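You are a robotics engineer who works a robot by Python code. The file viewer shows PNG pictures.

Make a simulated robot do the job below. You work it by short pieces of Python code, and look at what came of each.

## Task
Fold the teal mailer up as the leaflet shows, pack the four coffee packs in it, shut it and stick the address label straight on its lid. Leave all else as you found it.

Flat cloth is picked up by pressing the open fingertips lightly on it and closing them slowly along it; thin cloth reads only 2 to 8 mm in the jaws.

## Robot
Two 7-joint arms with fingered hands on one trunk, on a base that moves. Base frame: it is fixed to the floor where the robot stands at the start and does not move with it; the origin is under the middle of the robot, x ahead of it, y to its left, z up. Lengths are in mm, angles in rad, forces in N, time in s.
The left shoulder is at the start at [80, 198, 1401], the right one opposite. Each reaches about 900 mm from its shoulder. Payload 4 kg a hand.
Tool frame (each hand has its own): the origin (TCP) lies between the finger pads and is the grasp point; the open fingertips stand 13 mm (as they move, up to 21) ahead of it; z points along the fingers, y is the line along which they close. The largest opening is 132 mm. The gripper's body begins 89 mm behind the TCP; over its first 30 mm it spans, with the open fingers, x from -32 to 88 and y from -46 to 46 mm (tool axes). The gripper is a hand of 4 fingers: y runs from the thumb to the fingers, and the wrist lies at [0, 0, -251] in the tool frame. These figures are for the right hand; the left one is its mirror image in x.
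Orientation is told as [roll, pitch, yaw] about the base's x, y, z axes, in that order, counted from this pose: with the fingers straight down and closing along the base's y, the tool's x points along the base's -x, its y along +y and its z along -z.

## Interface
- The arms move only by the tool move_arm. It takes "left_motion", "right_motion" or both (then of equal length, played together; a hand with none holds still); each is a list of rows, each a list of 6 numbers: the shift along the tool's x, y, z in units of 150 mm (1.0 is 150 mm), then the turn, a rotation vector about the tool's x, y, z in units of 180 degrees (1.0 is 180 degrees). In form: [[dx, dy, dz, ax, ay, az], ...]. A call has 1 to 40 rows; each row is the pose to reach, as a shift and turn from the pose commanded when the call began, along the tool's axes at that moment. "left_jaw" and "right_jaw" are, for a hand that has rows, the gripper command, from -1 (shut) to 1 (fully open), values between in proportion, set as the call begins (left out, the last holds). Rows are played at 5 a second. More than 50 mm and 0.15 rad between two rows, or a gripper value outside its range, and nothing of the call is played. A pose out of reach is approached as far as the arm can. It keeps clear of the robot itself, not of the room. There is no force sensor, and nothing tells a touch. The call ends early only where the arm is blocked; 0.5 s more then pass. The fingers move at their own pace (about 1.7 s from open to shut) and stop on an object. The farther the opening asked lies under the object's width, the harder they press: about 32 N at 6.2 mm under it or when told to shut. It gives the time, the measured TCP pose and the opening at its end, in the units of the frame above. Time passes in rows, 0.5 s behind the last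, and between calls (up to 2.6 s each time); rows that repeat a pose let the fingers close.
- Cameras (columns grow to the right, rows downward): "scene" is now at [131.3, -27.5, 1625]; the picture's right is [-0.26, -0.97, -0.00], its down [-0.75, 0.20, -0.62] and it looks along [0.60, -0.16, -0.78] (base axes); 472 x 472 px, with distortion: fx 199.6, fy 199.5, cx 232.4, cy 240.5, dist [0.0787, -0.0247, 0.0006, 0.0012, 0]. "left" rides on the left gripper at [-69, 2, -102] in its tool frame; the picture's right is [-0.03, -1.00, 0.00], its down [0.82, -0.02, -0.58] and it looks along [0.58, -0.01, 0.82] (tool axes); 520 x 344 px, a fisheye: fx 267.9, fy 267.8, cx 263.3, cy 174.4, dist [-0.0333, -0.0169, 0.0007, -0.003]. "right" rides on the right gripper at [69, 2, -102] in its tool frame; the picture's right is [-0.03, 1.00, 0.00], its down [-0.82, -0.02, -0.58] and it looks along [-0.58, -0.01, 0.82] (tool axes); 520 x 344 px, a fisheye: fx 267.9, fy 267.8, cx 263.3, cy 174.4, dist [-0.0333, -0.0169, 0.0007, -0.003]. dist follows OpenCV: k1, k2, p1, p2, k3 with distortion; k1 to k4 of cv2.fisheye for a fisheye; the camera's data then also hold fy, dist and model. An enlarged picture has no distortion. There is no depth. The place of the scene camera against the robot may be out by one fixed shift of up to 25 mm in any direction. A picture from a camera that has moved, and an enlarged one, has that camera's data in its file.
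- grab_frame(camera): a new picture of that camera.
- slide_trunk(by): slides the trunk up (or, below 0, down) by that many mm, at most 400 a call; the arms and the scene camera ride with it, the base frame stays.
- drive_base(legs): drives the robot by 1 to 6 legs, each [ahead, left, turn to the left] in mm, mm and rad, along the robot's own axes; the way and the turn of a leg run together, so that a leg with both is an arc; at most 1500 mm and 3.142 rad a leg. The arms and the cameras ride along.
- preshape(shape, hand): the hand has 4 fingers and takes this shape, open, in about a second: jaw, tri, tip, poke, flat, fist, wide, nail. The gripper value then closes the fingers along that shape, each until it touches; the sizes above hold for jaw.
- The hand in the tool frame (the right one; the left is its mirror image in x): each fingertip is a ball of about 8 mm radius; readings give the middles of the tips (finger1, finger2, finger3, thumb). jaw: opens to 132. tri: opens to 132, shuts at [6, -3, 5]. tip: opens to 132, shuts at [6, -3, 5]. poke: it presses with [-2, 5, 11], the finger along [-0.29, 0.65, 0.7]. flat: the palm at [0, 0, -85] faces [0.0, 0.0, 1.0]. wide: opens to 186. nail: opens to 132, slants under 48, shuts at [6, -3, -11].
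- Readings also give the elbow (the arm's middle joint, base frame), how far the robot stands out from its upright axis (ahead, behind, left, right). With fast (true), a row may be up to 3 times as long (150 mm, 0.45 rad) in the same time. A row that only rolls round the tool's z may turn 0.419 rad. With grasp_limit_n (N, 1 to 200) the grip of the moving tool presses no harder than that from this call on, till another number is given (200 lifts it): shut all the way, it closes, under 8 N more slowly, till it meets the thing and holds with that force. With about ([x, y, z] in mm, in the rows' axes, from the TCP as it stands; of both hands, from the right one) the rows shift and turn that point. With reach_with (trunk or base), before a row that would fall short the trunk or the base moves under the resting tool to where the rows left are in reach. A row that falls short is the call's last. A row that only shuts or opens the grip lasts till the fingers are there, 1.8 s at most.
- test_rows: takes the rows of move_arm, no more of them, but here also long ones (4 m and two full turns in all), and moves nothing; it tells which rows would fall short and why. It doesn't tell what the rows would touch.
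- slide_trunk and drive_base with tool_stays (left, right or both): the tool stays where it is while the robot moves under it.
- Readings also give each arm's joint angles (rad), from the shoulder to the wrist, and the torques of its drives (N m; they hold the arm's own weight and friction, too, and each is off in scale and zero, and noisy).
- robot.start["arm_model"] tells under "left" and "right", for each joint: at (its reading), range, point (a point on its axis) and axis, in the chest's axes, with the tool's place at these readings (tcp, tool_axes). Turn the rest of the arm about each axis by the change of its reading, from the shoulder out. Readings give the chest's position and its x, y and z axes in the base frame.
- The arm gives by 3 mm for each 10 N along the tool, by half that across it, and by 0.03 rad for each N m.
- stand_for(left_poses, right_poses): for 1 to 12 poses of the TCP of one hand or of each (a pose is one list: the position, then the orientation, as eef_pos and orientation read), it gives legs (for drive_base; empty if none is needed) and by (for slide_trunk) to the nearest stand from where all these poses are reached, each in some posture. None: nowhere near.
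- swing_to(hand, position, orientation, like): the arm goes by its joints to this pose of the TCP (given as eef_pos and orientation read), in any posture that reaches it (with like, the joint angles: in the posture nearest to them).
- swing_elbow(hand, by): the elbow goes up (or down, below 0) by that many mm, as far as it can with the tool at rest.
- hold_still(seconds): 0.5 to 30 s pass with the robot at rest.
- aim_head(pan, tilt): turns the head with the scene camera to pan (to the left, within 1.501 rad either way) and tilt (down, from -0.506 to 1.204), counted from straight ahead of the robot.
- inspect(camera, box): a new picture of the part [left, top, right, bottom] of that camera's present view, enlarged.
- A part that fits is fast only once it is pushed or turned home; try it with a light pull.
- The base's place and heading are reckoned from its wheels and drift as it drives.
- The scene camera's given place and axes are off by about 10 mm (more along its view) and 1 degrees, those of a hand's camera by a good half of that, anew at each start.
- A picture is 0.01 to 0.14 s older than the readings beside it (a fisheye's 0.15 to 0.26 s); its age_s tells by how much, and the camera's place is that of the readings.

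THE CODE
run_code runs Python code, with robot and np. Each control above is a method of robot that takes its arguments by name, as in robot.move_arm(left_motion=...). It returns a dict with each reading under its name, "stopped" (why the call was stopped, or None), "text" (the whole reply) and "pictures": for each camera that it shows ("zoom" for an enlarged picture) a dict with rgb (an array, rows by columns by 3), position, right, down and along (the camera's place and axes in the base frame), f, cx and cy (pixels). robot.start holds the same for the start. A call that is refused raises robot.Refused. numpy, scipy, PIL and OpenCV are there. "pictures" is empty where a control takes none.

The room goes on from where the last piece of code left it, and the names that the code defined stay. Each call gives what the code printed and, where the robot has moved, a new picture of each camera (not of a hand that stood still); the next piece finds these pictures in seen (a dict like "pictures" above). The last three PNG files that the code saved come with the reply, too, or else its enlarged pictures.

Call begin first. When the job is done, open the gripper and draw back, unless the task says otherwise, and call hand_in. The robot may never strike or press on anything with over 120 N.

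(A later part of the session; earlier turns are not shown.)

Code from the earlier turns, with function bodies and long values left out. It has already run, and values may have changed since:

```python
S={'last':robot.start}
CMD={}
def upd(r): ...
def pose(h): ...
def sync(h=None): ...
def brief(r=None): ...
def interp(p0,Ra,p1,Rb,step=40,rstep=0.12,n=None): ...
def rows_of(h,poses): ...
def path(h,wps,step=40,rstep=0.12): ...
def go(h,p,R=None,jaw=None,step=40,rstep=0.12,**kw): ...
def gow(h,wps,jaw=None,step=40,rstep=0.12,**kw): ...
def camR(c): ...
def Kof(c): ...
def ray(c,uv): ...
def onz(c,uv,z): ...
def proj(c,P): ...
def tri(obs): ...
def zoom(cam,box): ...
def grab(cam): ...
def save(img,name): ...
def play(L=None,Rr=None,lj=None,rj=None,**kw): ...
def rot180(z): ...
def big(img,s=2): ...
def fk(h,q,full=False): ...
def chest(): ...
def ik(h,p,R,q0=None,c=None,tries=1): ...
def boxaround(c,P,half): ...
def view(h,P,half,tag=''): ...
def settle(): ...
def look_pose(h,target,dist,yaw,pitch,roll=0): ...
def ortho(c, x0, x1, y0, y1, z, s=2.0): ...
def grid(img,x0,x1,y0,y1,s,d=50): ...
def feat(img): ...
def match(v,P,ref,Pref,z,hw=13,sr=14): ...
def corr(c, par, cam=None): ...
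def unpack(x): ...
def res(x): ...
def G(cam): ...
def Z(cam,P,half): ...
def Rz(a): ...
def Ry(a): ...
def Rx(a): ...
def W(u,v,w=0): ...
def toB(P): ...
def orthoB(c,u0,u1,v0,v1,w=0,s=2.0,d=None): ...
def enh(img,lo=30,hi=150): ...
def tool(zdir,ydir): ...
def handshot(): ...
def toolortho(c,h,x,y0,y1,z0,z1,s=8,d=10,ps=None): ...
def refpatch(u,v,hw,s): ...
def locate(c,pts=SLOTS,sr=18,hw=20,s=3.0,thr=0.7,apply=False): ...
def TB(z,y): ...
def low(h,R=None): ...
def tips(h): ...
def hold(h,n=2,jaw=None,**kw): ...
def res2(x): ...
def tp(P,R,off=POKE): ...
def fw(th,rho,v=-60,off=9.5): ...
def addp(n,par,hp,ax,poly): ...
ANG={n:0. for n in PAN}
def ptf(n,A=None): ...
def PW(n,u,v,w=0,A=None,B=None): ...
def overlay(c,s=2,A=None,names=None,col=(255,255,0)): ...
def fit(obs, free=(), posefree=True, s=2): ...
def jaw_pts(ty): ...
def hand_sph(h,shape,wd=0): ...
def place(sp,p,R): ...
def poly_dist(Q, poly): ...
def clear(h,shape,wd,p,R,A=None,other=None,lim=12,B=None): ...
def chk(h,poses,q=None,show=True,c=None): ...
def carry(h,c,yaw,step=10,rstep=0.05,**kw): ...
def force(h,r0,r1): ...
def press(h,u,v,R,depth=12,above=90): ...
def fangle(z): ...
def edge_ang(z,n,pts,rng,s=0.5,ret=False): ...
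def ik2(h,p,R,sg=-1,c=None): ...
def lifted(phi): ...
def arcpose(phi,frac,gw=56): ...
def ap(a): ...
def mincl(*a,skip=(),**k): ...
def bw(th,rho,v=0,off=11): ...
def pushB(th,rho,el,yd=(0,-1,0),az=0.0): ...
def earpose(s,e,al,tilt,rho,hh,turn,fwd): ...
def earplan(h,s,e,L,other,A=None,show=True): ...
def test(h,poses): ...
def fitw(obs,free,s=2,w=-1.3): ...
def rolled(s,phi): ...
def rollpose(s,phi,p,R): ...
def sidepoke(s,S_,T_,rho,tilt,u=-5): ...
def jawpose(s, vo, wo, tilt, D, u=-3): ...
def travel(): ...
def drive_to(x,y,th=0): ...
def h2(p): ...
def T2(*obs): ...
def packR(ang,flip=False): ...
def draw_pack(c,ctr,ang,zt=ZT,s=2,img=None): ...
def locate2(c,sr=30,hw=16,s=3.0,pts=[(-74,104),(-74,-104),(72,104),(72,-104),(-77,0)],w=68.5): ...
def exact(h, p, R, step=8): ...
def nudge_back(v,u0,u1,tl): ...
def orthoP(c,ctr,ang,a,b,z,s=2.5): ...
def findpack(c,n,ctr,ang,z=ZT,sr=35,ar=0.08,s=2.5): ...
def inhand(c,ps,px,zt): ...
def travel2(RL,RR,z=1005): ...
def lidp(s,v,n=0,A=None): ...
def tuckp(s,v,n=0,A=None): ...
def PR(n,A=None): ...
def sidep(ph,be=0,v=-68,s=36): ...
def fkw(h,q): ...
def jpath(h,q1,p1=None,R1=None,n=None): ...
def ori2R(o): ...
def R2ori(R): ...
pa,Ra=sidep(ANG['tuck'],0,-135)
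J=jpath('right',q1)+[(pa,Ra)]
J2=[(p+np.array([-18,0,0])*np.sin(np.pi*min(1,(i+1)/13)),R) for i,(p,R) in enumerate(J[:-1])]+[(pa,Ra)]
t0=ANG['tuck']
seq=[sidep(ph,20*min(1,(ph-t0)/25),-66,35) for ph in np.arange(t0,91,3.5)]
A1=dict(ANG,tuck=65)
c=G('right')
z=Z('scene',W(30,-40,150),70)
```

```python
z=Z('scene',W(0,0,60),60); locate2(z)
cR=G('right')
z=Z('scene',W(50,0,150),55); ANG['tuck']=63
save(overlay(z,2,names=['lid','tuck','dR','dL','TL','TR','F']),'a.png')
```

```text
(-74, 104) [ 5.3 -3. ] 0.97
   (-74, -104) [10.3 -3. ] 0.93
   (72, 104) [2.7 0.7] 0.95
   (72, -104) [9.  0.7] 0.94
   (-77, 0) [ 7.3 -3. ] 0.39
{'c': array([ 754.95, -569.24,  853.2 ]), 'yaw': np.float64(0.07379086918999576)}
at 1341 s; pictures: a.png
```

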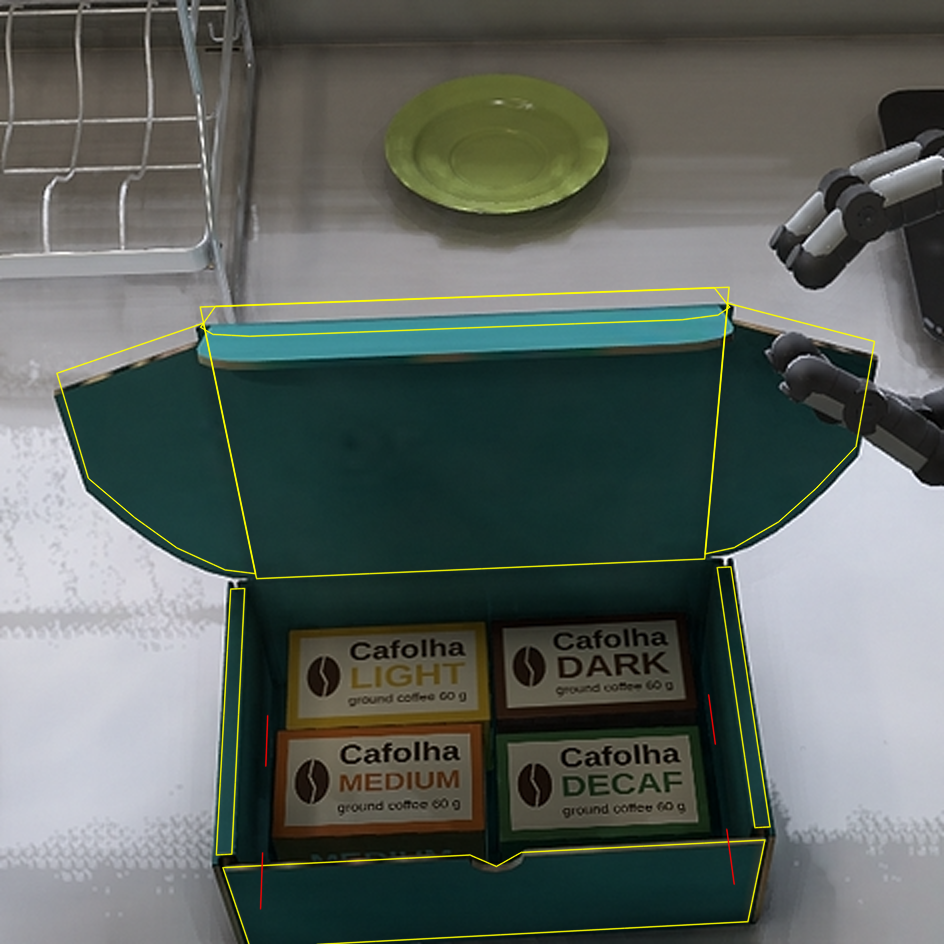

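```python
fit([(z,(201,326),'lid',279,97.5),(z,(732,307),'lid',279,-97.5),(z,(56,394),'dL',252,156),(z,(877,360),'dR',252,-156),(z,(240,370),'tuck',340,73),(z,(690,354),'tuck',340,-73)],free=('lid','tuck'),posefree=False)
save(overlay(cR,2,names=['lid','tuck','dR','TR']),'a.png')
def tuckhold(h,v,s=24,back=0):
    M=PR('tuck'); ys=-1
    R=tool(-M[:,0],ys*M[:,2]); return tuckp(s+back,v,-1.3),R
def flap_tip(side,al,d=47,s=98):
    n='dR' if side<0 else 'dL'; A=dict(ANG,**{n:al})
    return PW(n,140+s,side*(97.5+d),-2.7-8,A=A),A
for h,sd in(('left',-1),('right',1)):
    o='right' if h=='left' else 'left'
    ph,Rh=tuckhold(h,sd*15); print(h,'hold',ik2(h,ph,Rh),Rh[:,0],clear(h,'jaw',3,ph,Rh,A=dict(ANG,dL=118,dR=118)))
    for zz_ in([0.0,0.7,-0.7],[0.2,0.7,-0.6],[0.0,0.85,-0.5]):
      for yy in([0,1,0],[1,0,0],[-1,0,0]):
        R=TB([zz_[0],-sd*zz_[1],zz_[2]],yy); out=[]
        for al in(0,30,60,90,118):
            Pt,A=flap_tip(sd,al); p,_=tp(Pt,R); cl=clear(o,'poke',0,p,R,A,other=(h,'jaw',3,ph,Rh),lim=8)
            out.append({k:v for k,v in cl.items() if not(v[1]=='f3d' and v[0]>-0.5)})
        print(o,zz_,yy,ik2(o,*tp(flap_tip(sd,0)[0],R)),out)
```

```text
res [-1.5  1.6  0.2  1.  -1.  -1.5  0.6 -0.7  4.5 -0.  -2.4 -0.5]
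{'c': array([ 754.95, -569.24,  853.2 ]), 'yaw': np.float64(0.07379086918999576)} {'lid': np.float64(4.4), 'tuck': np.float64(60.7)}
left hold (array([-0.57, -0.17,  0.93,  1.51, -0.12, -1.57,  0.95]), 0.0) [-0.07  1.    0.  ] {'tuck': (-0.3, 'f2d')}
right [0.0, 0.7, -0.7] [0, 1, 0] (array([ 0.17,  0.82,  0.8 ,  0.03,  1.6 , -2.26, -0.86]), 0.0) [{'dR': (-3.2, 'f3d')}, {}, {}, {'tuck': (6.5, 'f1m'), 'hand': (34.0, 'f0p', 'cam')}, {'tuck': (-8.4, 'f1m'), 'hand': (30.7, 'f0p', 'cam')}]
right [0.0, 0.7, -0.7] [1, 0, 0] (array([ 0.17,  0.82,  0.8 ,  0.03,  1.6 , -2.26,  0.71]), 0.0) [{'dR': (-8.0, 'f3d')}, {'dR': (-5.9, 'f3d')}, {'dR': (-0.8, 'f3d')}, {}, {'lid': (-4.3, 'f0m'), 'tuck': (0.2, 'f0m'), 'dR': (-4.8, 'f0m')}]
right [0.0, 0.7, -0.7] [-1, 0, 0] (array([ 0.17,  0.78,  0.67,  0.32,  1.71, -2.4 , -2.25]), 0.0) [{}, {}, {}, {}, {'lid': (-4.3, 'f2m'), 'tuck': (0.2, 'f2m'), 'dR': (-4.8, 'f2m'), 'hand': (31.7, 'f1p', 'cam')}]
right [0.2, 0.7, -0.6] [0, 1, 0] (array([ 0.21,  0.43,  1.08,  0.28,  1.61, -2.11, -1.1 ]), 0.0) [{'dR': (-3.1, 'f3d')}, {}, {}, {'hand': (22.8, 'f0p', 'cam')}, {'tuck': (-7.5, 'f1m'), 'hand': (16.5, 'f0p', 'cam')}]
right [0.2, 0.7, -0.6] [1, 0, 0] (array([ 0.21,  0.46,  1.2 ,  0.03,  1.56, -2.02,  0.6 ]), 0.0) [{'dR': (-7.0, 'f3d')}, {'dR': (-8.0, 'f3d')}, {'dR': (-2.7, 'f3d')}, {}, {'tuck': (7.3, 'f0m'), 'hand': (30.5, 'cam', 'cam')}]
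right [0.2, 0.7, -0.6] [-1, 0, 0] (array([ 0.21,  0.45,  0.88,  0.56,  1.68, -2.2 , -2.29]), 0.0) [{}, {}, {}, {}, {'tuck': (7.3, 'f2m'), 'hand': (34.8, 'f1p', 'cam')}]
right [0.0, 0.85, -0.5] [0, 1, 0] (array([ 0.23,  0.91,  0.58,  0.03,  1.83, -2.27, -0.94]), 0.0) [{'dR': (-3.5, 'f3d')}, {}, {}, {}, {'tuck': (-1.8, 'f1m'), 'hand': (34.4, 'f0p', 'cam')}]
right [0.0, 0.85, -0.5] [1, 0, 0] (array([ 0.23,  0.91,  0.58,  0.03,  1.83, -2.26,  0.63]), 0.0) [{'dR': (-8.0, 'f3d')}, {'dR': (-4.7, 'f3d')}, {}, {}, {'lid': (3.6, 'f0m'), 'dR': (-0.4, 'f0m')}]
right [0.0, 0.85, -0.5] [-1, 0, 0] (array([ 0.23,  0.86,  0.47,  0.3 ,  1.92, -2.37, -2.35]), 0.0) [{}, {}, {}, {}, {'lid': (3.6, 'f2m'), 'dR': (-0.4, 'f2m')}]
right hold (array([-0.63, -0.14,  0.94,  1.46, -0.08, -1.51,  0.89]), 0.0) [-0.07  1.    0.  ] {'tuck': (-0.3, 'f2d')}
left [0.0, 0.7, -0.7] [0, 1, 0] (array([ 0.28,  0.61,  1.07,  0.03,  1.63, -2.29,  2.36]), 0.0) [{}, {}, {}, {'hand': (34.0, 'f2p', 'cam')}, {'tuck': (-5.9, 'f3p'), 'dL': (-3.6, 'f3m'), 'hand': (30.7, 'f2p', 'cam')}]
left [0.0, 0.7, -0.7] [1, 0, 0] (array([ 0.28,  0.61,  1.07,  0.03,  1.63, -2.29,  0.79]), 0.0) [{'dL': (-8.0, 'f3d')}, {'dL': (-5.9, 'f3d')}, {'dL': (-0.8, 'f3d')}, {}, {'lid': (-4.3, 'f0m'), 'tuck': (0.2, 'f0m'), 'dL': (-4.8, 'f0m')}]
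left [0.0, 0.7, -0.7] [-1, 0, 0] (array([ 0.28,  0.58,  0.9 ,  0.34,  1.76, -2.44, -2.17]), 0.0) [{}, {}, {}, {}, {'lid': (-4.3, 'f2m'), 'tuck': (0.2, 'f2m'), 'dL': (-4.8, 'f2m'), 'hand': (31.7, 'f1p', 'cam')}]
left [0.2, 0.7, -0.6] [0, 1, 0] (array([ 0.32,  0.28,  1.41,  0.04,  1.56, -2.02,  1.96]), 0.0) [{}, {}, {}, {'hand': (22.8, 'f2p', 'cam')}, {'tuck': (3.4, 'f3p'), 'hand': (16.5, 'f2p', 'cam')}]
left [0.2, 0.7, -0.6] [1, 0, 0] (array([ 0.32,  0.28,  1.41,  0.03,  1.56, -2.02,  0.63]), 0.0) [{'dL': (-7.0, 'f3d')}, {'dL': (-8.0, 'f3d')}, {'dL': (-2.7, 'f3d')}, {}, {'tuck': (7.3, 'f0m'), 'hand': (30.5, 'cam', 'cam')}]
left [0.2, 0.7, -0.6] [-1, 0, 0] (array([ 0.32,  0.28,  1.02,  0.64,  1.7 , -2.23, -2.22]), 0.0) [{}, {}, {}, {}, {'tuck': (7.3, 'f2m'), 'hand': (34.8, 'f1p', 'cam')}]
left [0.0, 0.85, -0.5] [0, 1, 0] (array([ 0.35,  0.65,  0.91,  0.03,  1.87, -2.3 ,  2.29]), 0.0) [{}, {}, {}, {}, {'tuck': (7.9, 'f3p'), 'hand': (34.4, 'f2p', 'cam')}]
left [0.0, 0.85, -0.5] [1, 0, 0] (array([ 0.35,  0.65,  0.91,  0.03,  1.87, -2.3 ,  0.72]), 0.0) [{'dL': (-8.0, 'f3d')}, {'dL': (-4.7, 'f3d')}, {}, {}, {'lid': (3.6, 'f0m'), 'dL': (-0.4, 'f0m')}]
left [0.0, 0.85, -0.5] [-1, 0, 0] (array([ 0.35,  0.62,  0.75,  0.34,  1.97, -2.41, -2.25]), 0.0) [{}, {}, {}, {}, {'lid': (3.6, 'f2m'), 'dL': (-0.4, 'f2m')}]
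at 1341 s; pictures: a.png
```

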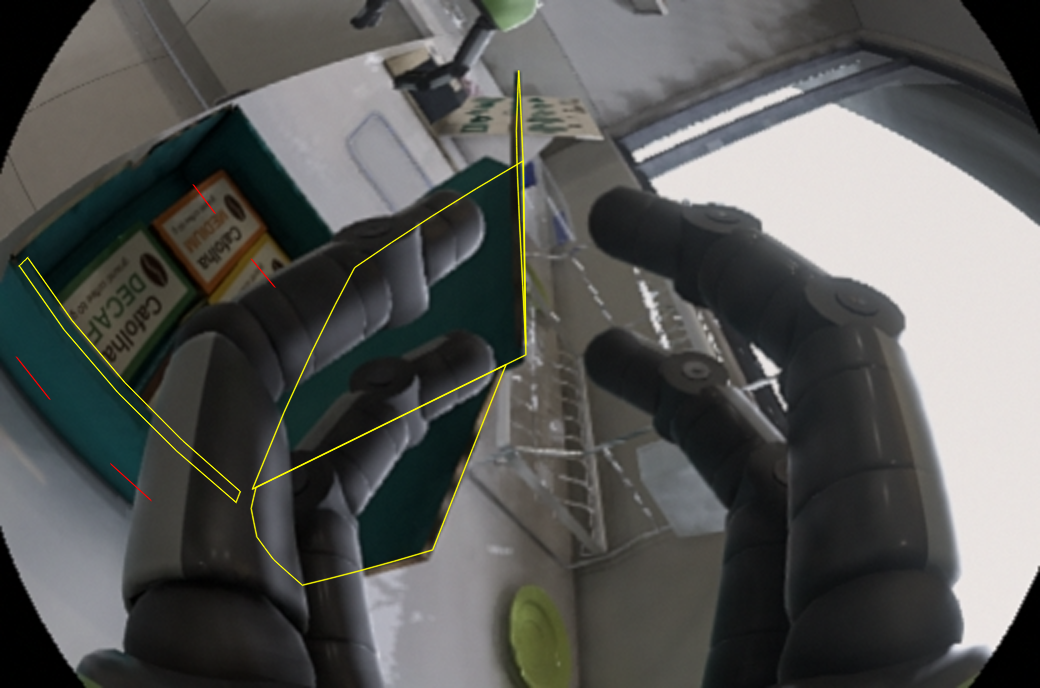

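```python
def pokeR(sd): return TB([0.2,-sd*0.7,-0.6],[-1,0,0])
go('right',sidep(65,0,-215,35)[0]+[-30,0,0],step=25)
upd(robot.preshape(shape='poke',hand='right')); sync('right')
RP=pokeR(-1); pre=tp(flap_tip(-1,0)[0]+W(25,-50,25)-W(0,0,0),RP)
q1,e=ik2('right',*pre); print(q1,e)
JR=jpath('right',q1,*pre)
for p,R in JR: print(toB(p),clear('right','poke',0,p,R,lim=30))
print(test('right',path('right',JR)))
ph,Rh=tuckhold('left',-15,back=65)
q1,e=ik2('left',ph,Rh); print(q1,e)
JL=jpath('left',q1,ph,Rh)
for p,R in JL: print(toB(p),clear('left','jaw',40,p,R,lim=30))
print(test('left',path('left',JL)))
```

```text
[ 0.28  0.71  0.7   0.44  1.72 -2.25 -2.34] 0.0
[  12.91 -205.57  219.35] {}
[  19.02 -201.04  216.46] {}
[  25.59 -197.15  213.47] {}
[  32.6  -193.92  210.43] {}
[  40.06 -191.43  207.42] {}
[  47.97 -189.71  204.51] {}
[  56.32 -188.82  201.8 ] {'dR': (28.7, 'f3d')}
[  65.1  -188.79  199.39] {'dR': (25.4, 'f3d')}
[  74.3  -189.65  197.38] {'dR': (25.3, 'f3d')}
[  83.9  -191.43  195.92] {'dR': (28.6, 'f3d')}
[  93.86 -194.14  195.11] {}
[ 104.15 -197.76  195.11] {}
every row is in reach
True
[-0.68 -0.26  0.98  1.69 -0.11 -1.77  1.02] 0.0
[-34.4  267.11 131.2 ] {}
[-20.74 242.06 131.39] {}
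[ -8.57 216.26 133.07] {}
[  1.87 189.85 136.54] {'dL': (23.5, 'f0m')}
[ 10.3  163.   142.08] {'tuck': (22.1, 'cam'), 'dL': (13.4, 'f0m')}
[ 16.41 135.89 149.91] {'lid': (17.0, 'f0m'), 'tuck': (8.1, 'f0p'), 'dL': (9.3, 'f0m')}
[ 19.91 108.78 160.2 ] {'lid': (8.3, 'f0m'), 'tuck': (-10.0, 'f0p'), 'dL': (10.4, 'f0m')}
[ 20.5   81.94 173.04] {'lid': (10.7, 'f0m'), 'tuck': (-9.0, 'f0m'), 'dL': (15.0, 'f1d')}
[ 17.9   55.72 188.47] {'lid': (17.7, 'f0d'), 'tuck': (-7.8, 'f0m'), 'dL': (29.1, 'f1d')}
[ 11.88  30.52 206.44] {'lid': (28.9, 'f0d'), 'tuck': (-7.8, 'f1d')}
[  2.27   6.79 226.81] {'tuck': (3.1, 'f0d')}
[-11.02 -15.   249.38] {'tuck': (26.9, 'f0d')}
every row is in reach
True
at 1344 s; pictures: scene, right
```

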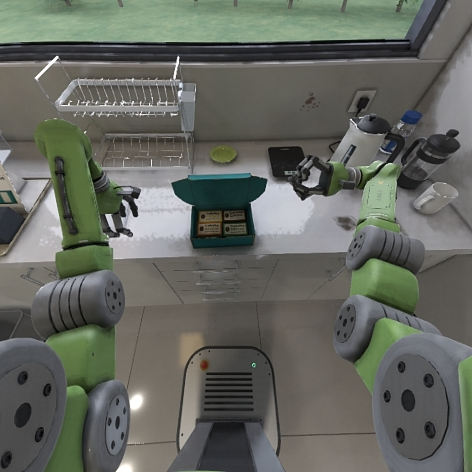

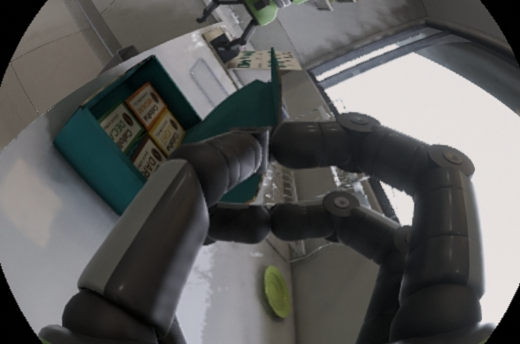

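```python
print(S['last']['right_fingertips'],S['last']['right_grip_width'],S['last']['right_shape'])
hold('right',6,jaw=-1)
print(S['last']['right_fingertips'],S['last']['right_grip_width'])
pv,Rv=tuckhold('left',190,back=65)
q1,e=ik2('left',pv,Rv); print(q1,e)
JL=jpath('left',q1,pv,Rv)+[(ph,Rh)]
P=path('left',JL)
print(min([min([v[0] for v in clear('left','jaw',58,p,R,lim=60).values()]+[60]) for p,R in P]))
print(test('left',P))
```

```text
[[18.4, 10.2, -30.9], [-18.1, 9.3, -30.4], [-18.3, -9.9, -30.0], [0.8, 2.1, 5.3]] 0.1 poke
[[18.7, 11.8, -33.1], [-17.9, 11.3, -32.9], [-17.4, -11.6, -32.4], [0.1, 0.3, 4.4]] 0.1
[-0.   -0.63  1.12  1.93  0.4  -1.57  0.51] 0.0
34.0
every row is in reach
True
at 1345 s; pictures: scene
```

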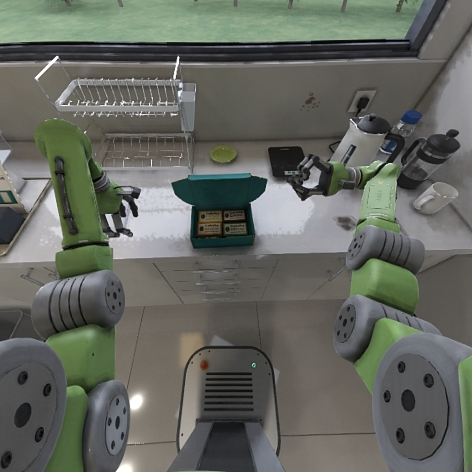

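```python
pv,Rv=tuckhold('left',140,back=60); ph,Rh=tuckhold('left',-15,back=55)
q1,e=ik2('left',pv,Rv); print(q1,e,fk('left',q1,True)[2][2:5])
JL=jpath('left',q1,pv,Rv); JL=[(p+np.array([-35,25,0])*np.sin(np.pi*(i+1)/12),R) for i,(p,R) in enumerate(JL)]+[(ph,Rh)]
PL=path('left',JL)
m=min([min([v[0] for v in clear('left','jaw',58,p,R,lim=60).values()]+[60]) for p,R in PL]); print(m)
if m>15 and test('left',PL):
    r=play(L=PL,lj=36/66-1,grasp_limit_n=32)
    if not r['bad']: gow('right',JR)
    settle(); brief()
    c=G('left'); save(overlay(c,2,names=['lid','tuck','dR','TR']),'a.png')
```

```text
[-0.2  -0.48  0.97  1.97  0.26 -1.66  0.67] 0.0 [[   0.49  213.84 -148.73]
 [ 109.74  191.83 -279.51]
 [ 197.09  174.32 -225.71]]
29.5
every row is in reach
t 1355.8 stopped None
  left [754.5, -583.5, 1097.3] [1.1, -0.002, -1.493] w 35.8 jaw q [-0.667, -0.325, 1.073, 1.606, -0.127, -1.707, 1.023] elb [333.8, -452.7, 1022.5]
  right [873.1, -760.1, 1050.3] [-0.211, -0.857, 1.643] w 0.1 poke q [0.276, 0.841, 0.209, 0.958, 1.866, -2.421, -2.089] elb [552.2, -868.4, 1118.6]
at 1356 s; pictures: scene, right, left, a.png
```

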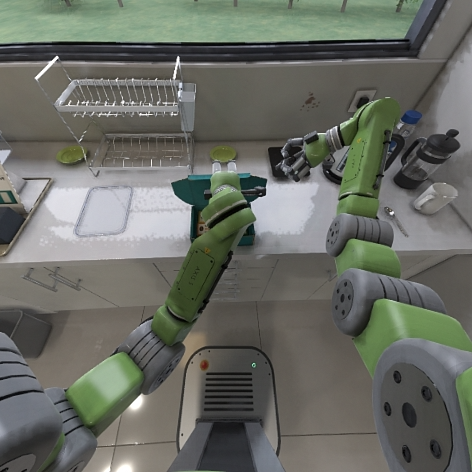

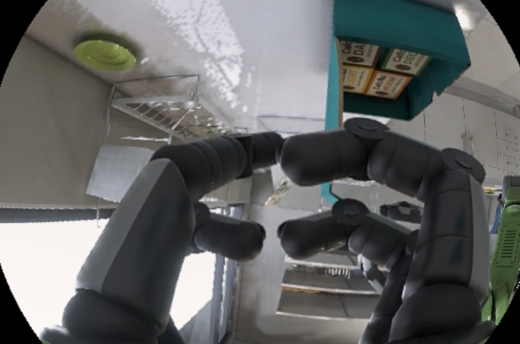

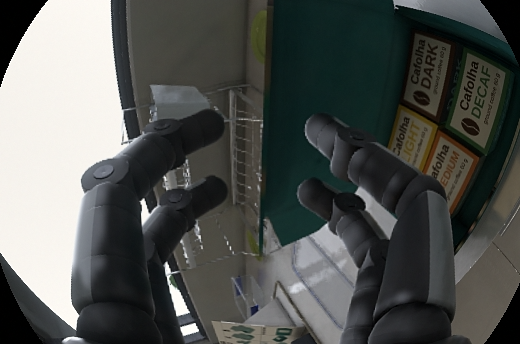

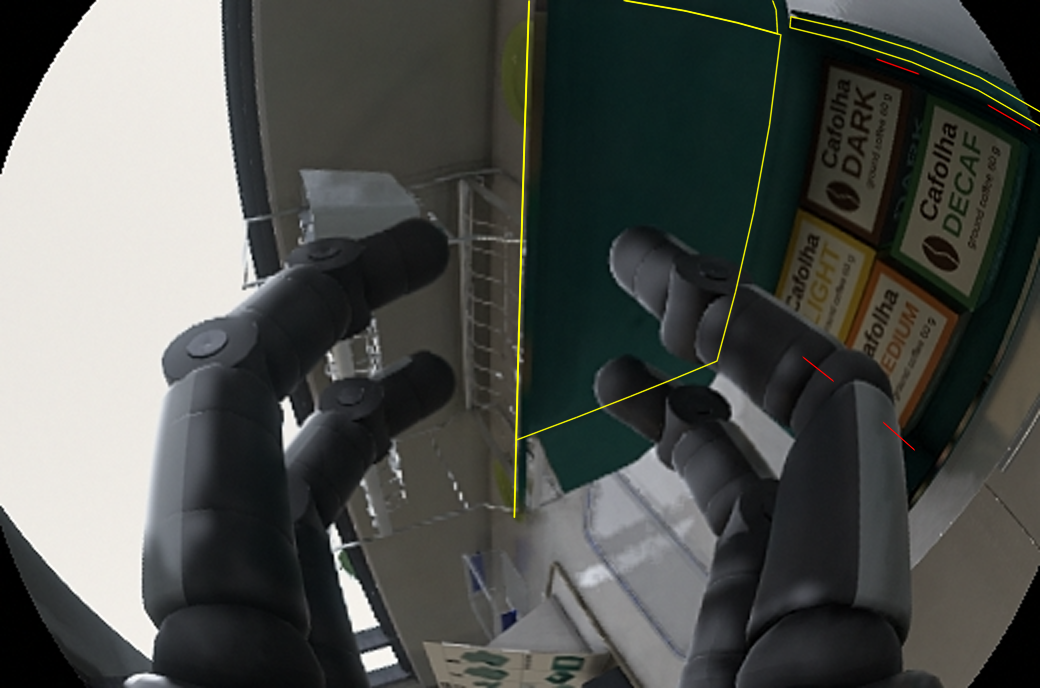

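```python
ph,Rh=tuckhold('left',-15,s=23)
print(exact('left',ph,Rh,step=10))
hold('left',7,jaw=-1,grasp_limit_n=30)
RP=pokeR(-1)
wp=[tp(flap_tip(-1,-15)[0],RP)+(15,)]+[tp(flap_tip(-1,al)[0],RP)+(6,) for al in np.arange(-5,61,5)]
print(test('right',path('right',wp+[tp(flap_tip(-1,118)[0],RP)])))
gow('right',wp); brief()
A1=dict(ANG,dR=60)
z=Z('scene',W(50,-40,130),60); save(overlay(z,2,A=A1,names=['lid','tuck','dR','TL','TR']),'a.png')
c=G('right'); save(overlay(c,2,A=A1,names=['lid','tuck','dR','TR']),'b.png')
```

```text
[-0.4 -0.1  0.9]
every row is in reach
True
t 1366.3 stopped None
  left [802.4, -581.1, 1072.5] [1.097, -0.002, -1.503] w 2.0 jaw q [-0.571, -0.22, 1.002, 1.478, -0.119, -1.552, 0.949] elb [357.9, -457.1, 1022.4]
  right [797.2, -701.1, 1022.4] [-0.211, -0.856, 1.641] w 0.1 poke q [0.202, 0.435, 0.415, 1.318, 1.944, -2.498, -1.854] elb [488.1, -838.4, 1044.2]
at 1366 s; pictures: scene, right, left, a.png, b.png
```

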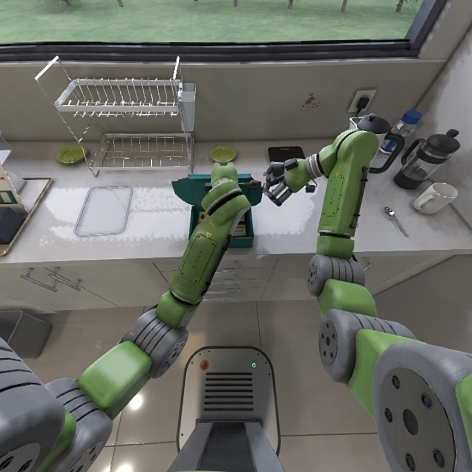

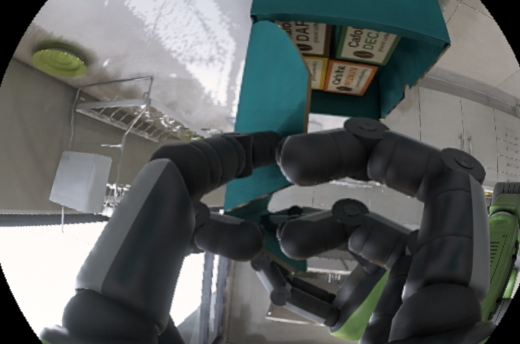

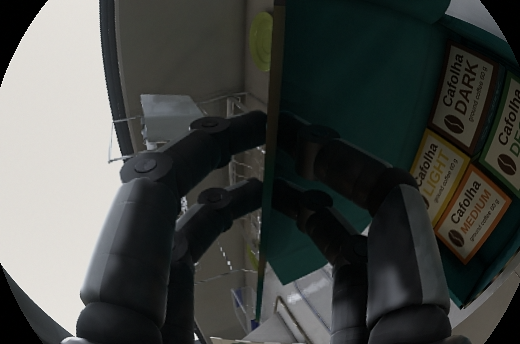

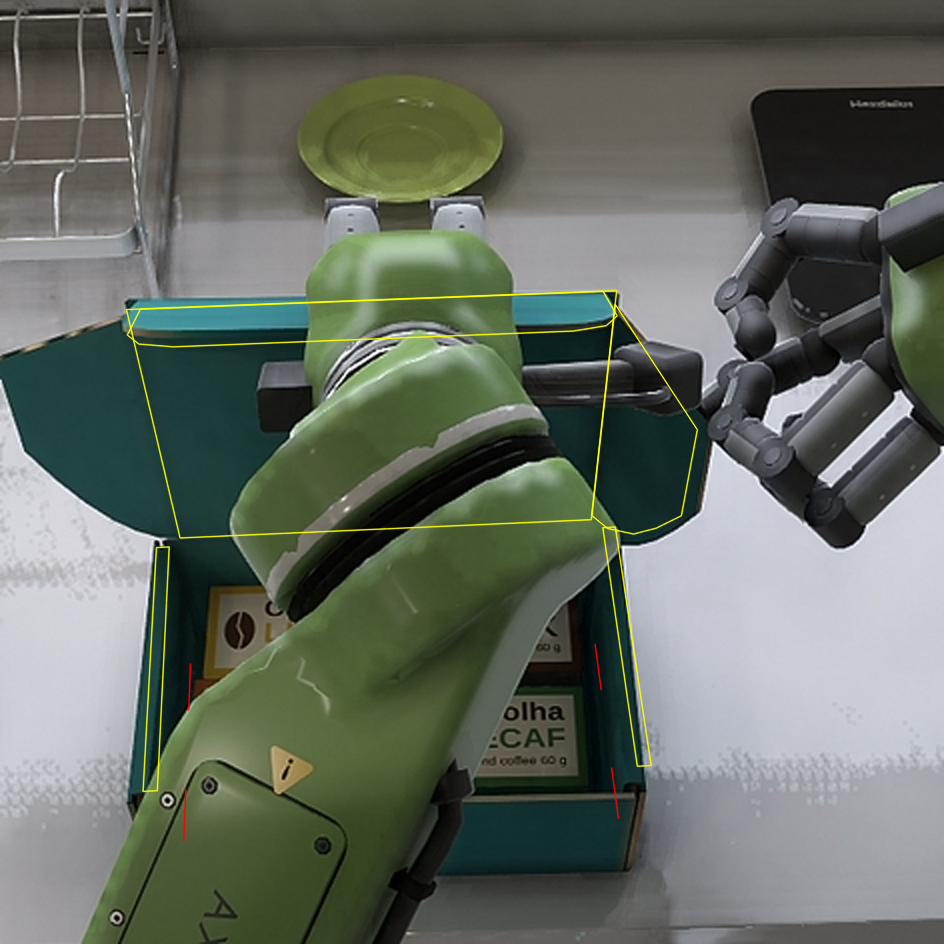

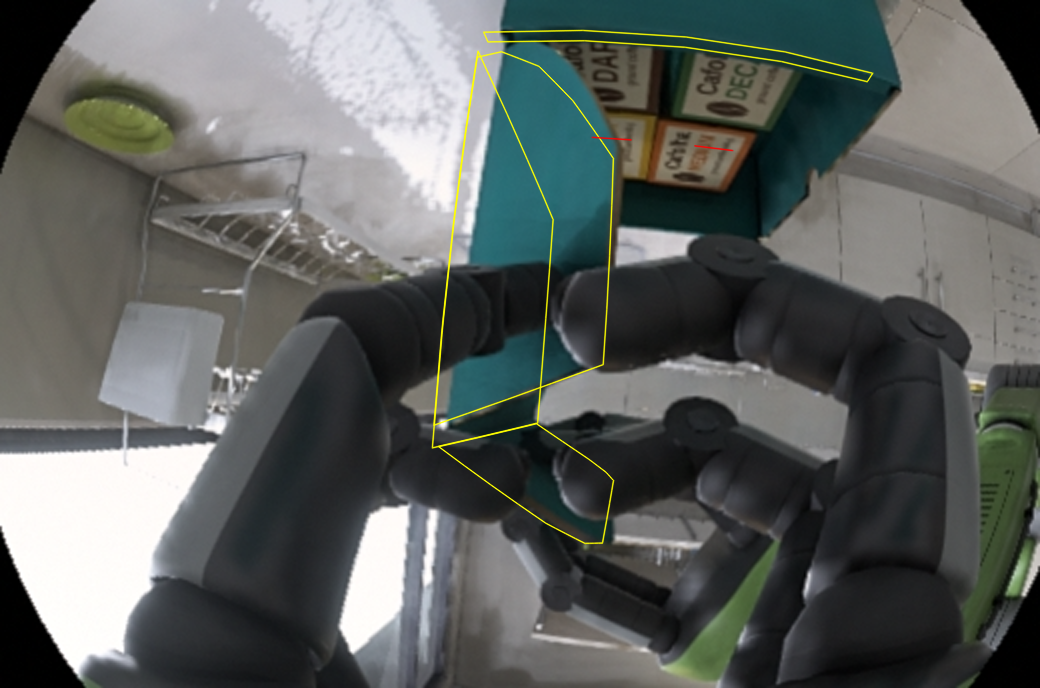

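```python
gow('right',[tp(flap_tip(-1,al)[0],RP)+(6,) for al in np.arange(65,111,5)])
A1=dict(ANG,dR=110)
z=Z('scene',W(50,-80,130),40); save(overlay(z,2,A=A1,names=['lid','tuck','dR','TL','TR']),'a.png')
upd(robot.hold_still(seconds=12))
gow('right',[tp(flap_tip(-1,al)[0],RP)+(8,) for al in np.arange(100,59,-10)]); settle()
A1=dict(ANG,dR=87)
z=Z('scene',W(50,-80,130),40); save(overlay(z,2,A=A1,names=['lid','tuck','dR','TL','TR']),'b.png')
c=G('left'); save(overlay(c,2,A=A1,names=['lid','tuck','dR','TR']),'c.png')
```

```text
at 1384 s; pictures: scene, a.png, b.png, c.png
```

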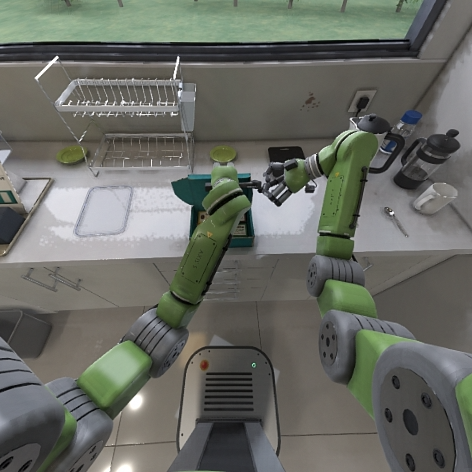

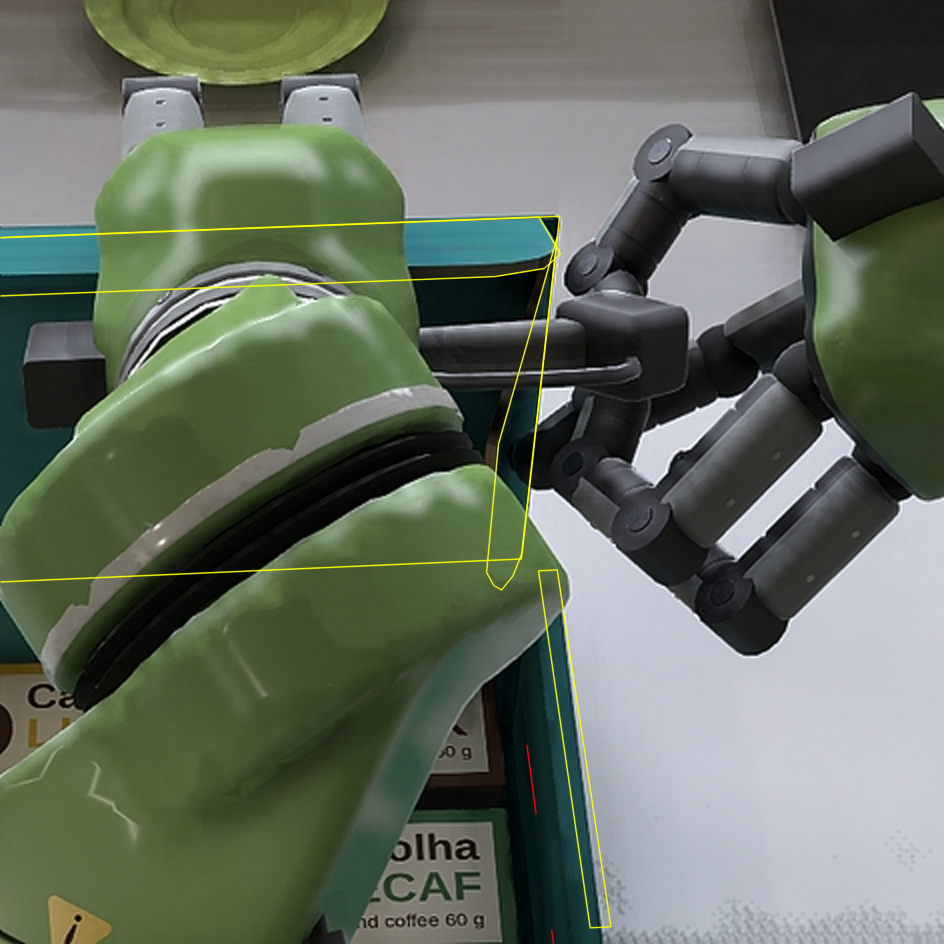

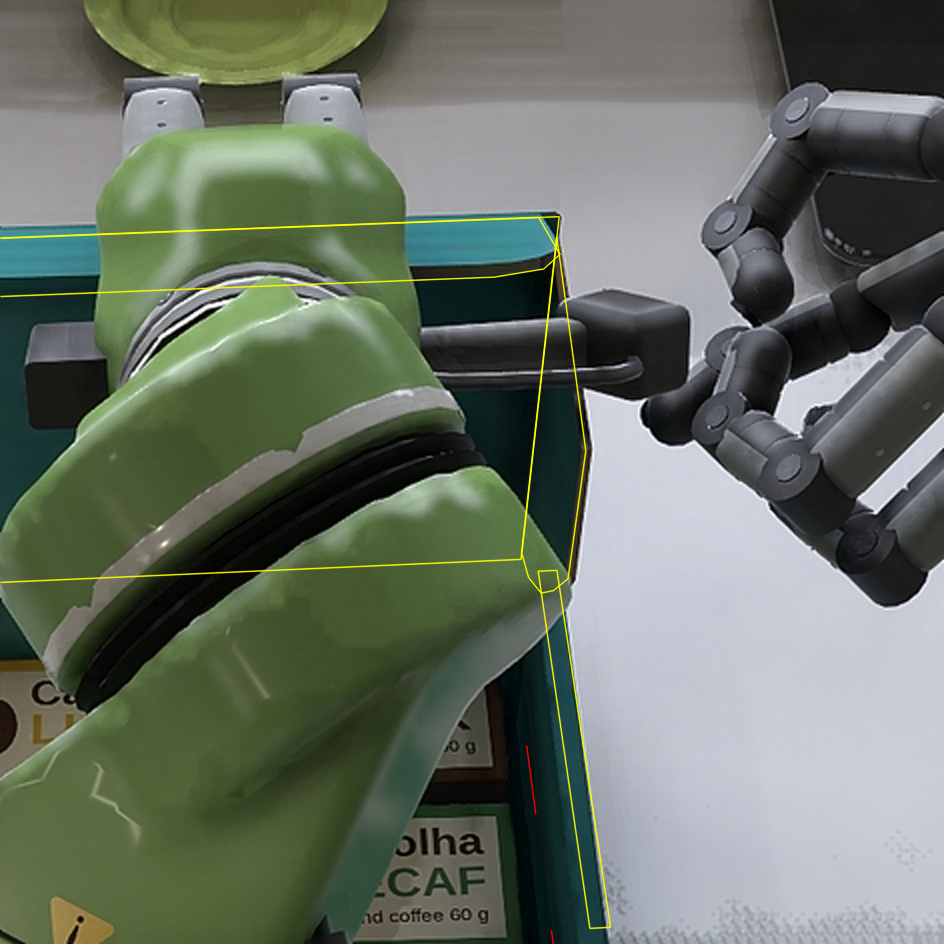

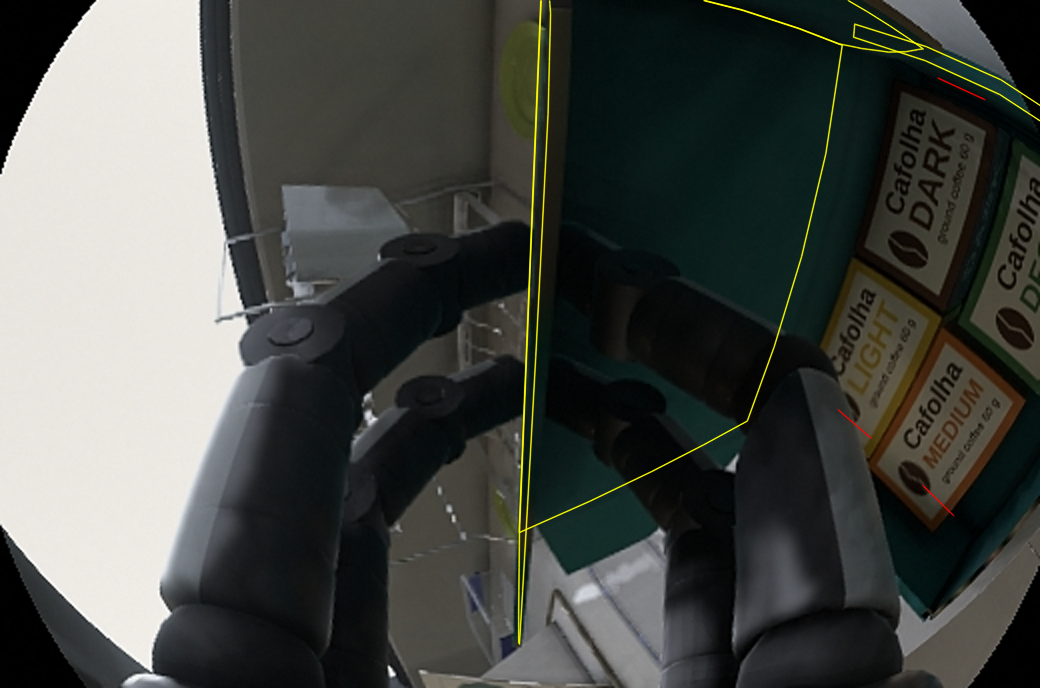

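```python
gow('right',[tp(flap_tip(-1,al)[0],RP)+(6,) for al in list(np.arange(70,111,5))+[113.5]])
upd(robot.hold_still(seconds=13))
gow('right',[tp(flap_tip(-1,al)[0],RP)+(8,) for al in np.arange(100,59,-10)]+[tp(flap_tip(-1,60)[0]+W(-10,-70,30)-W(0,0,0),RP)])
hold('left',5,jaw=30/66-1)
gow('left',[tuckhold('left',-15,back=60)+(12,),tuckhold('left',150,back=60)]); settle()
z=Z('scene',W(0,0,60),60); locate2(z,pts=[(-74,104),(-74,-104),(72,104),(72,-104)])
ANG['dR']=90
z=Z('scene',W(40,0,130),55); save(overlay(z,2,names=['lid','tuck','dR','dL','TL','TR','F']),'a.png')
z2=Z('scene',W(40,-97,130),30); save(big(z2['rgb'],2),'b.png')
```

```text
(-74, 104) [0.3 3. ] 0.97
   (-74, -104) [-4.3  3. ] 0.95
   (72, 104) [-1.  -0.3] 0.95
   (72, -104) [-14.7   0.3] 0.78
{'c': array([ 752.48, -568.04,  853.2 ]), 'yaw': np.float64(0.053310969320187564)}
at 1408 s; pictures: scene, right, left, a.png, b.png
```

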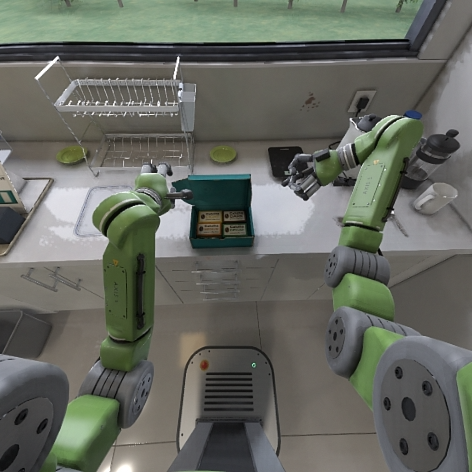

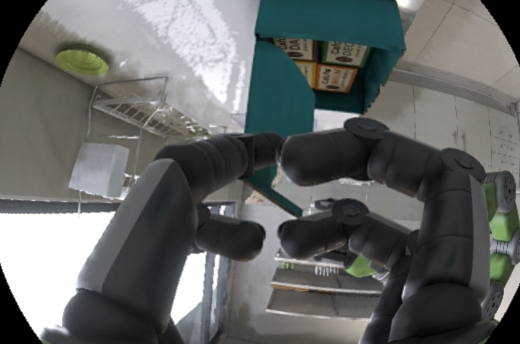

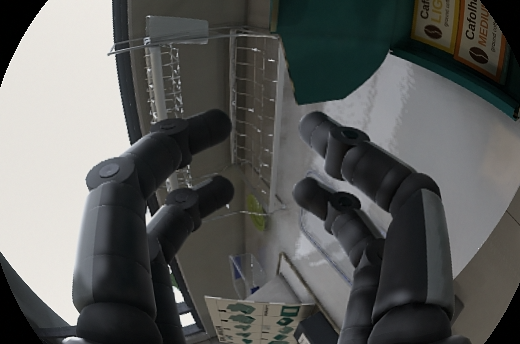

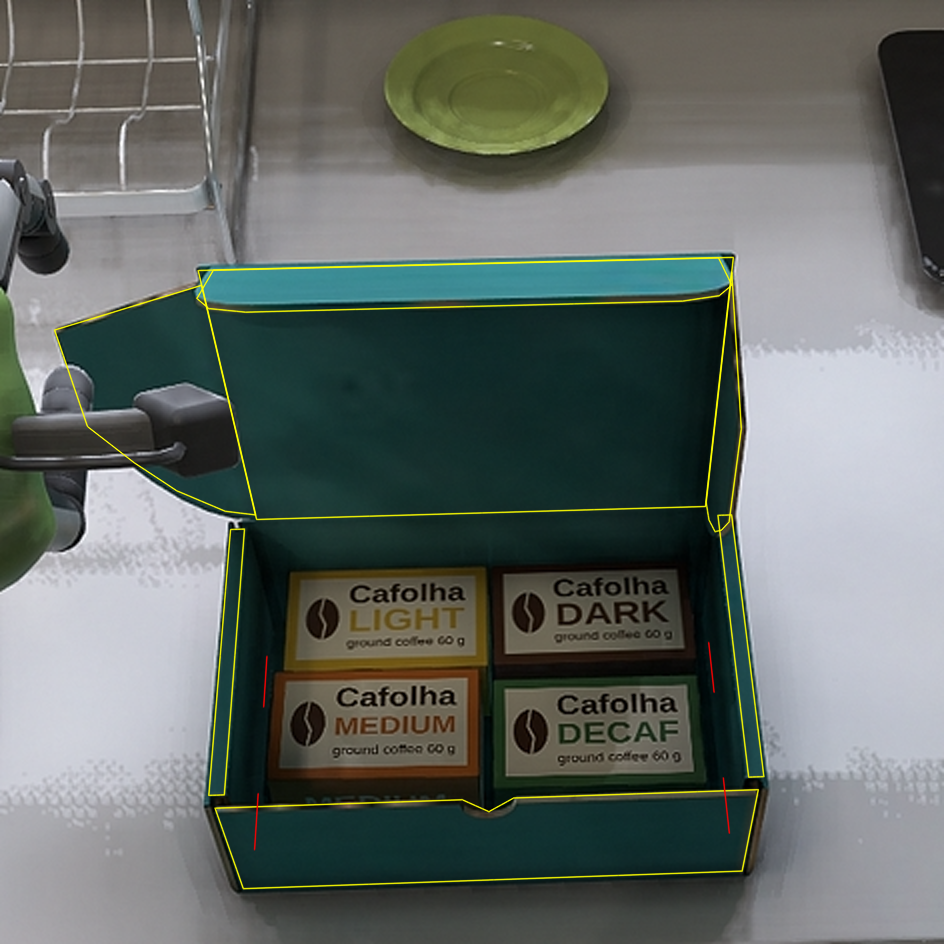

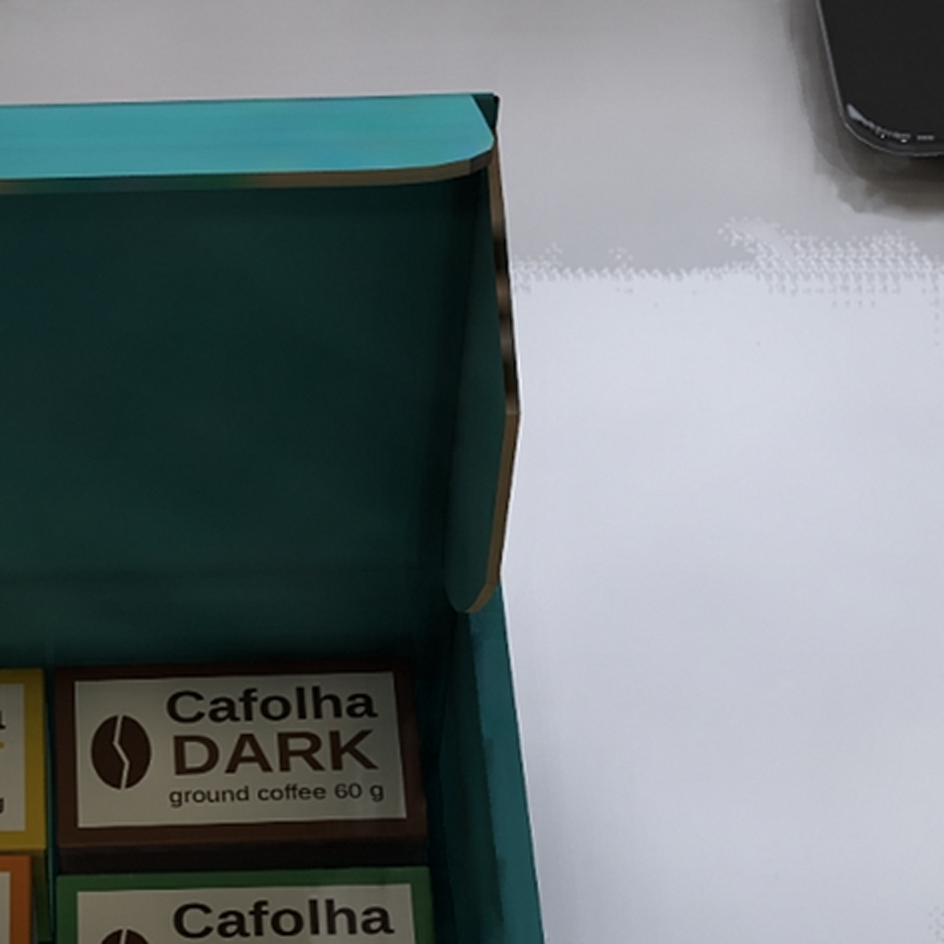

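```python
def minclear(h,shape,wd,P,A=None,other=None):
    best=(99,None)
    for i,(p,R) in enumerate(P):
        for k,v in clear(h,shape,wd,p,R,A,other,lim=60).items():
            if v[0]<best[0]: best=(v[0],k,v[1:],i)
    return best
go('left',CMD['left'][0]+[0,60,-20],step=25)
upd(robot.preshape(shape='poke',hand='left')); sync('left'); hold('left',5,jaw=-1)
go('right',CMD['right'][0]+[-40,-20,0],step=25)
upd(robot.preshape(shape='jaw',hand='right')); sync('right'); hold('right',6,jaw=36/66-1)
RP=pokeR(1); pre=tp(flap_tip(1,0)[0]+W(25,50,25)-W(0,0,0),RP)
q1,e=ik2('left',*pre); print(q1,e)
JL=jpath('left',q1,*pre); JL=[(p+np.array([0,30,0])*np.sin(np.pi*(i+1)/12),R) for i,(p,R) in enumerate(JL)]
PL=path('left',JL); print(minclear('left','poke',0,PL),test('left',PL)); print([toB(p) for p,R in JL])
pv,Rv=tuckhold('right',-140,back=60); ph,Rh=tuckhold('right',15,back=55)
q1,e=ik2('right',pv,Rv); print(q1,e,fk('right',q1,True)[2][2:5])
JR=jpath('right',q1,pv,Rv)+[(ph,Rh)]
PRr=path('right',JR); print(minclear('right','jaw',36,PRr),test('right',PRr)); print([toB(p) for p,R in JR])
print(S['last']['left_fingertips'])
```

```text
[ 0.39  0.55  0.87  0.48  1.76 -2.3  -2.27] 0.0
every row is in reach
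(21.6, 'dL', ('f1m',), 13) True
[array([ 16.96, 209.05, 200.42]), array([ 35.86, 210.3 , 176.9 ]), array([ 52.26, 211.44, 158.07]), array([ 66.23, 212.16, 144.07]), array([ 77.89, 212.24, 134.95]), array([ 87.34, 211.54, 130.69]), array([ 94.71, 210.06, 131.15]), array([100.1 , 207.9 , 136.14]), array([103.65, 205.27, 145.38]), array([105.44, 202.46, 158.55]), array([105.58, 199.83, 175.27]), array([104.15, 197.76, 195.11])]
[-0.27 -0.53  1.11  1.82  0.26 -1.57  0.62] 0.0 [[  -4.15 -219.19 -144.98]
 [ 113.82 -186.64 -265.49]
 [ 202.76 -161.86 -217.5 ]]
every row is in reach
(-4.4, 'dR', ('f0d',), 23) True
[array([ -12.38, -201.8 ,  187.09]), array([ -11.55, -183.26,  175.1 ]), array([ -10.  , -167.17,  165.02]), array([  -7.83, -153.83,  157.3 ]), array([  -5.22, -143.43,  152.49]), array([  -2.41, -136.05,  151.24]), array([   0.25, -131.59,  154.21]), array([   2.33, -129.79,  161.97]), array([   3.3 , -130.27,  175.  ]), array([   2.57, -132.53,  193.55]), array([  -0.5 , -135.97,  217.67]), array([  -6.56, -140.  ,  247.11]), array([ -2.11,  15.  , 244.84])]
[[-18.2, 10.7, -33.7], [17.9, 10.1, -33.0], [18.2, -10.6, -32.5], [-0.1, 0.0, 5.5]]
at 1417 s; pictures: scene, right, left
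```

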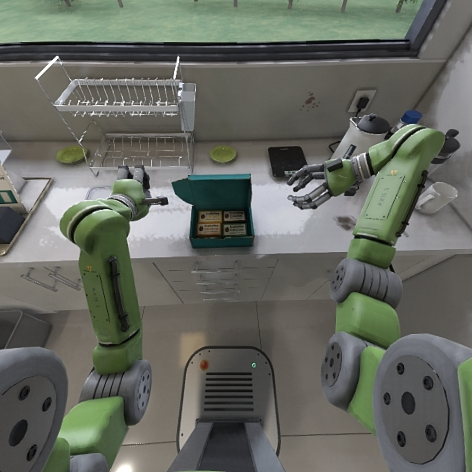

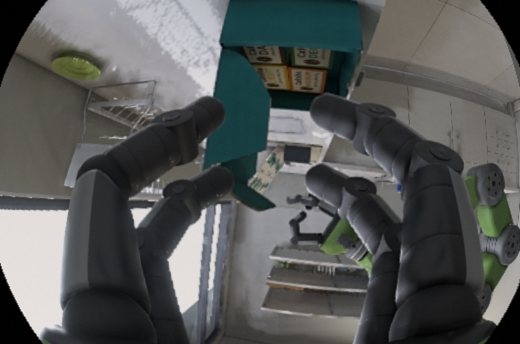

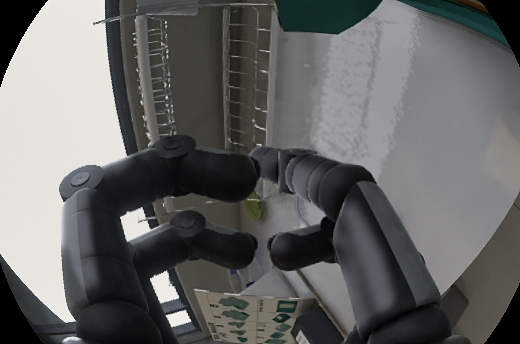

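```python
JR=jpath('right',q1,pv,Rv); JR=[(p+np.array([-15,-45,35])*np.sin(np.pi*(i+1)/12)**0.7,R) if i<11 else (p,R) for i,(p,R) in enumerate(JR)]+[(ph,Rh)]
PRr=path('right',JR); m=minclear('right','jaw',36,PRr); print(m)
if m[0]>12 and test('right',PRr):
    r=play(L=PL)
    if not r['bad']: r=play(Rr=PRr)
    settle(); brief()
    c=G('right'); save(overlay(c,2,names=['lid','tuck','dL','TL']),'a.png')
```

```text
(19.5, 'tuck', ('f0d',), 34)
every row is in reach
t 1431.9 stopped None
  left [846.9, -363.0, 1046.4] [-0.214, 0.864, 1.621] w 0.1 poke q [0.394, 0.648, 0.454, 0.915, 1.89, -2.44, -2.072] elb [512.9, -293.6, 1110.0]
  right [749.2, -553.9, 1097.1] [1.099, -0.003, -1.512] w 35.8 jaw q [-0.726, -0.377, 1.183, 1.471, -0.141, -1.592, 0.983] elb [332.4, -737.1, 1042.9]
at 1432 s; pictures: scene, right, left, a.png
```

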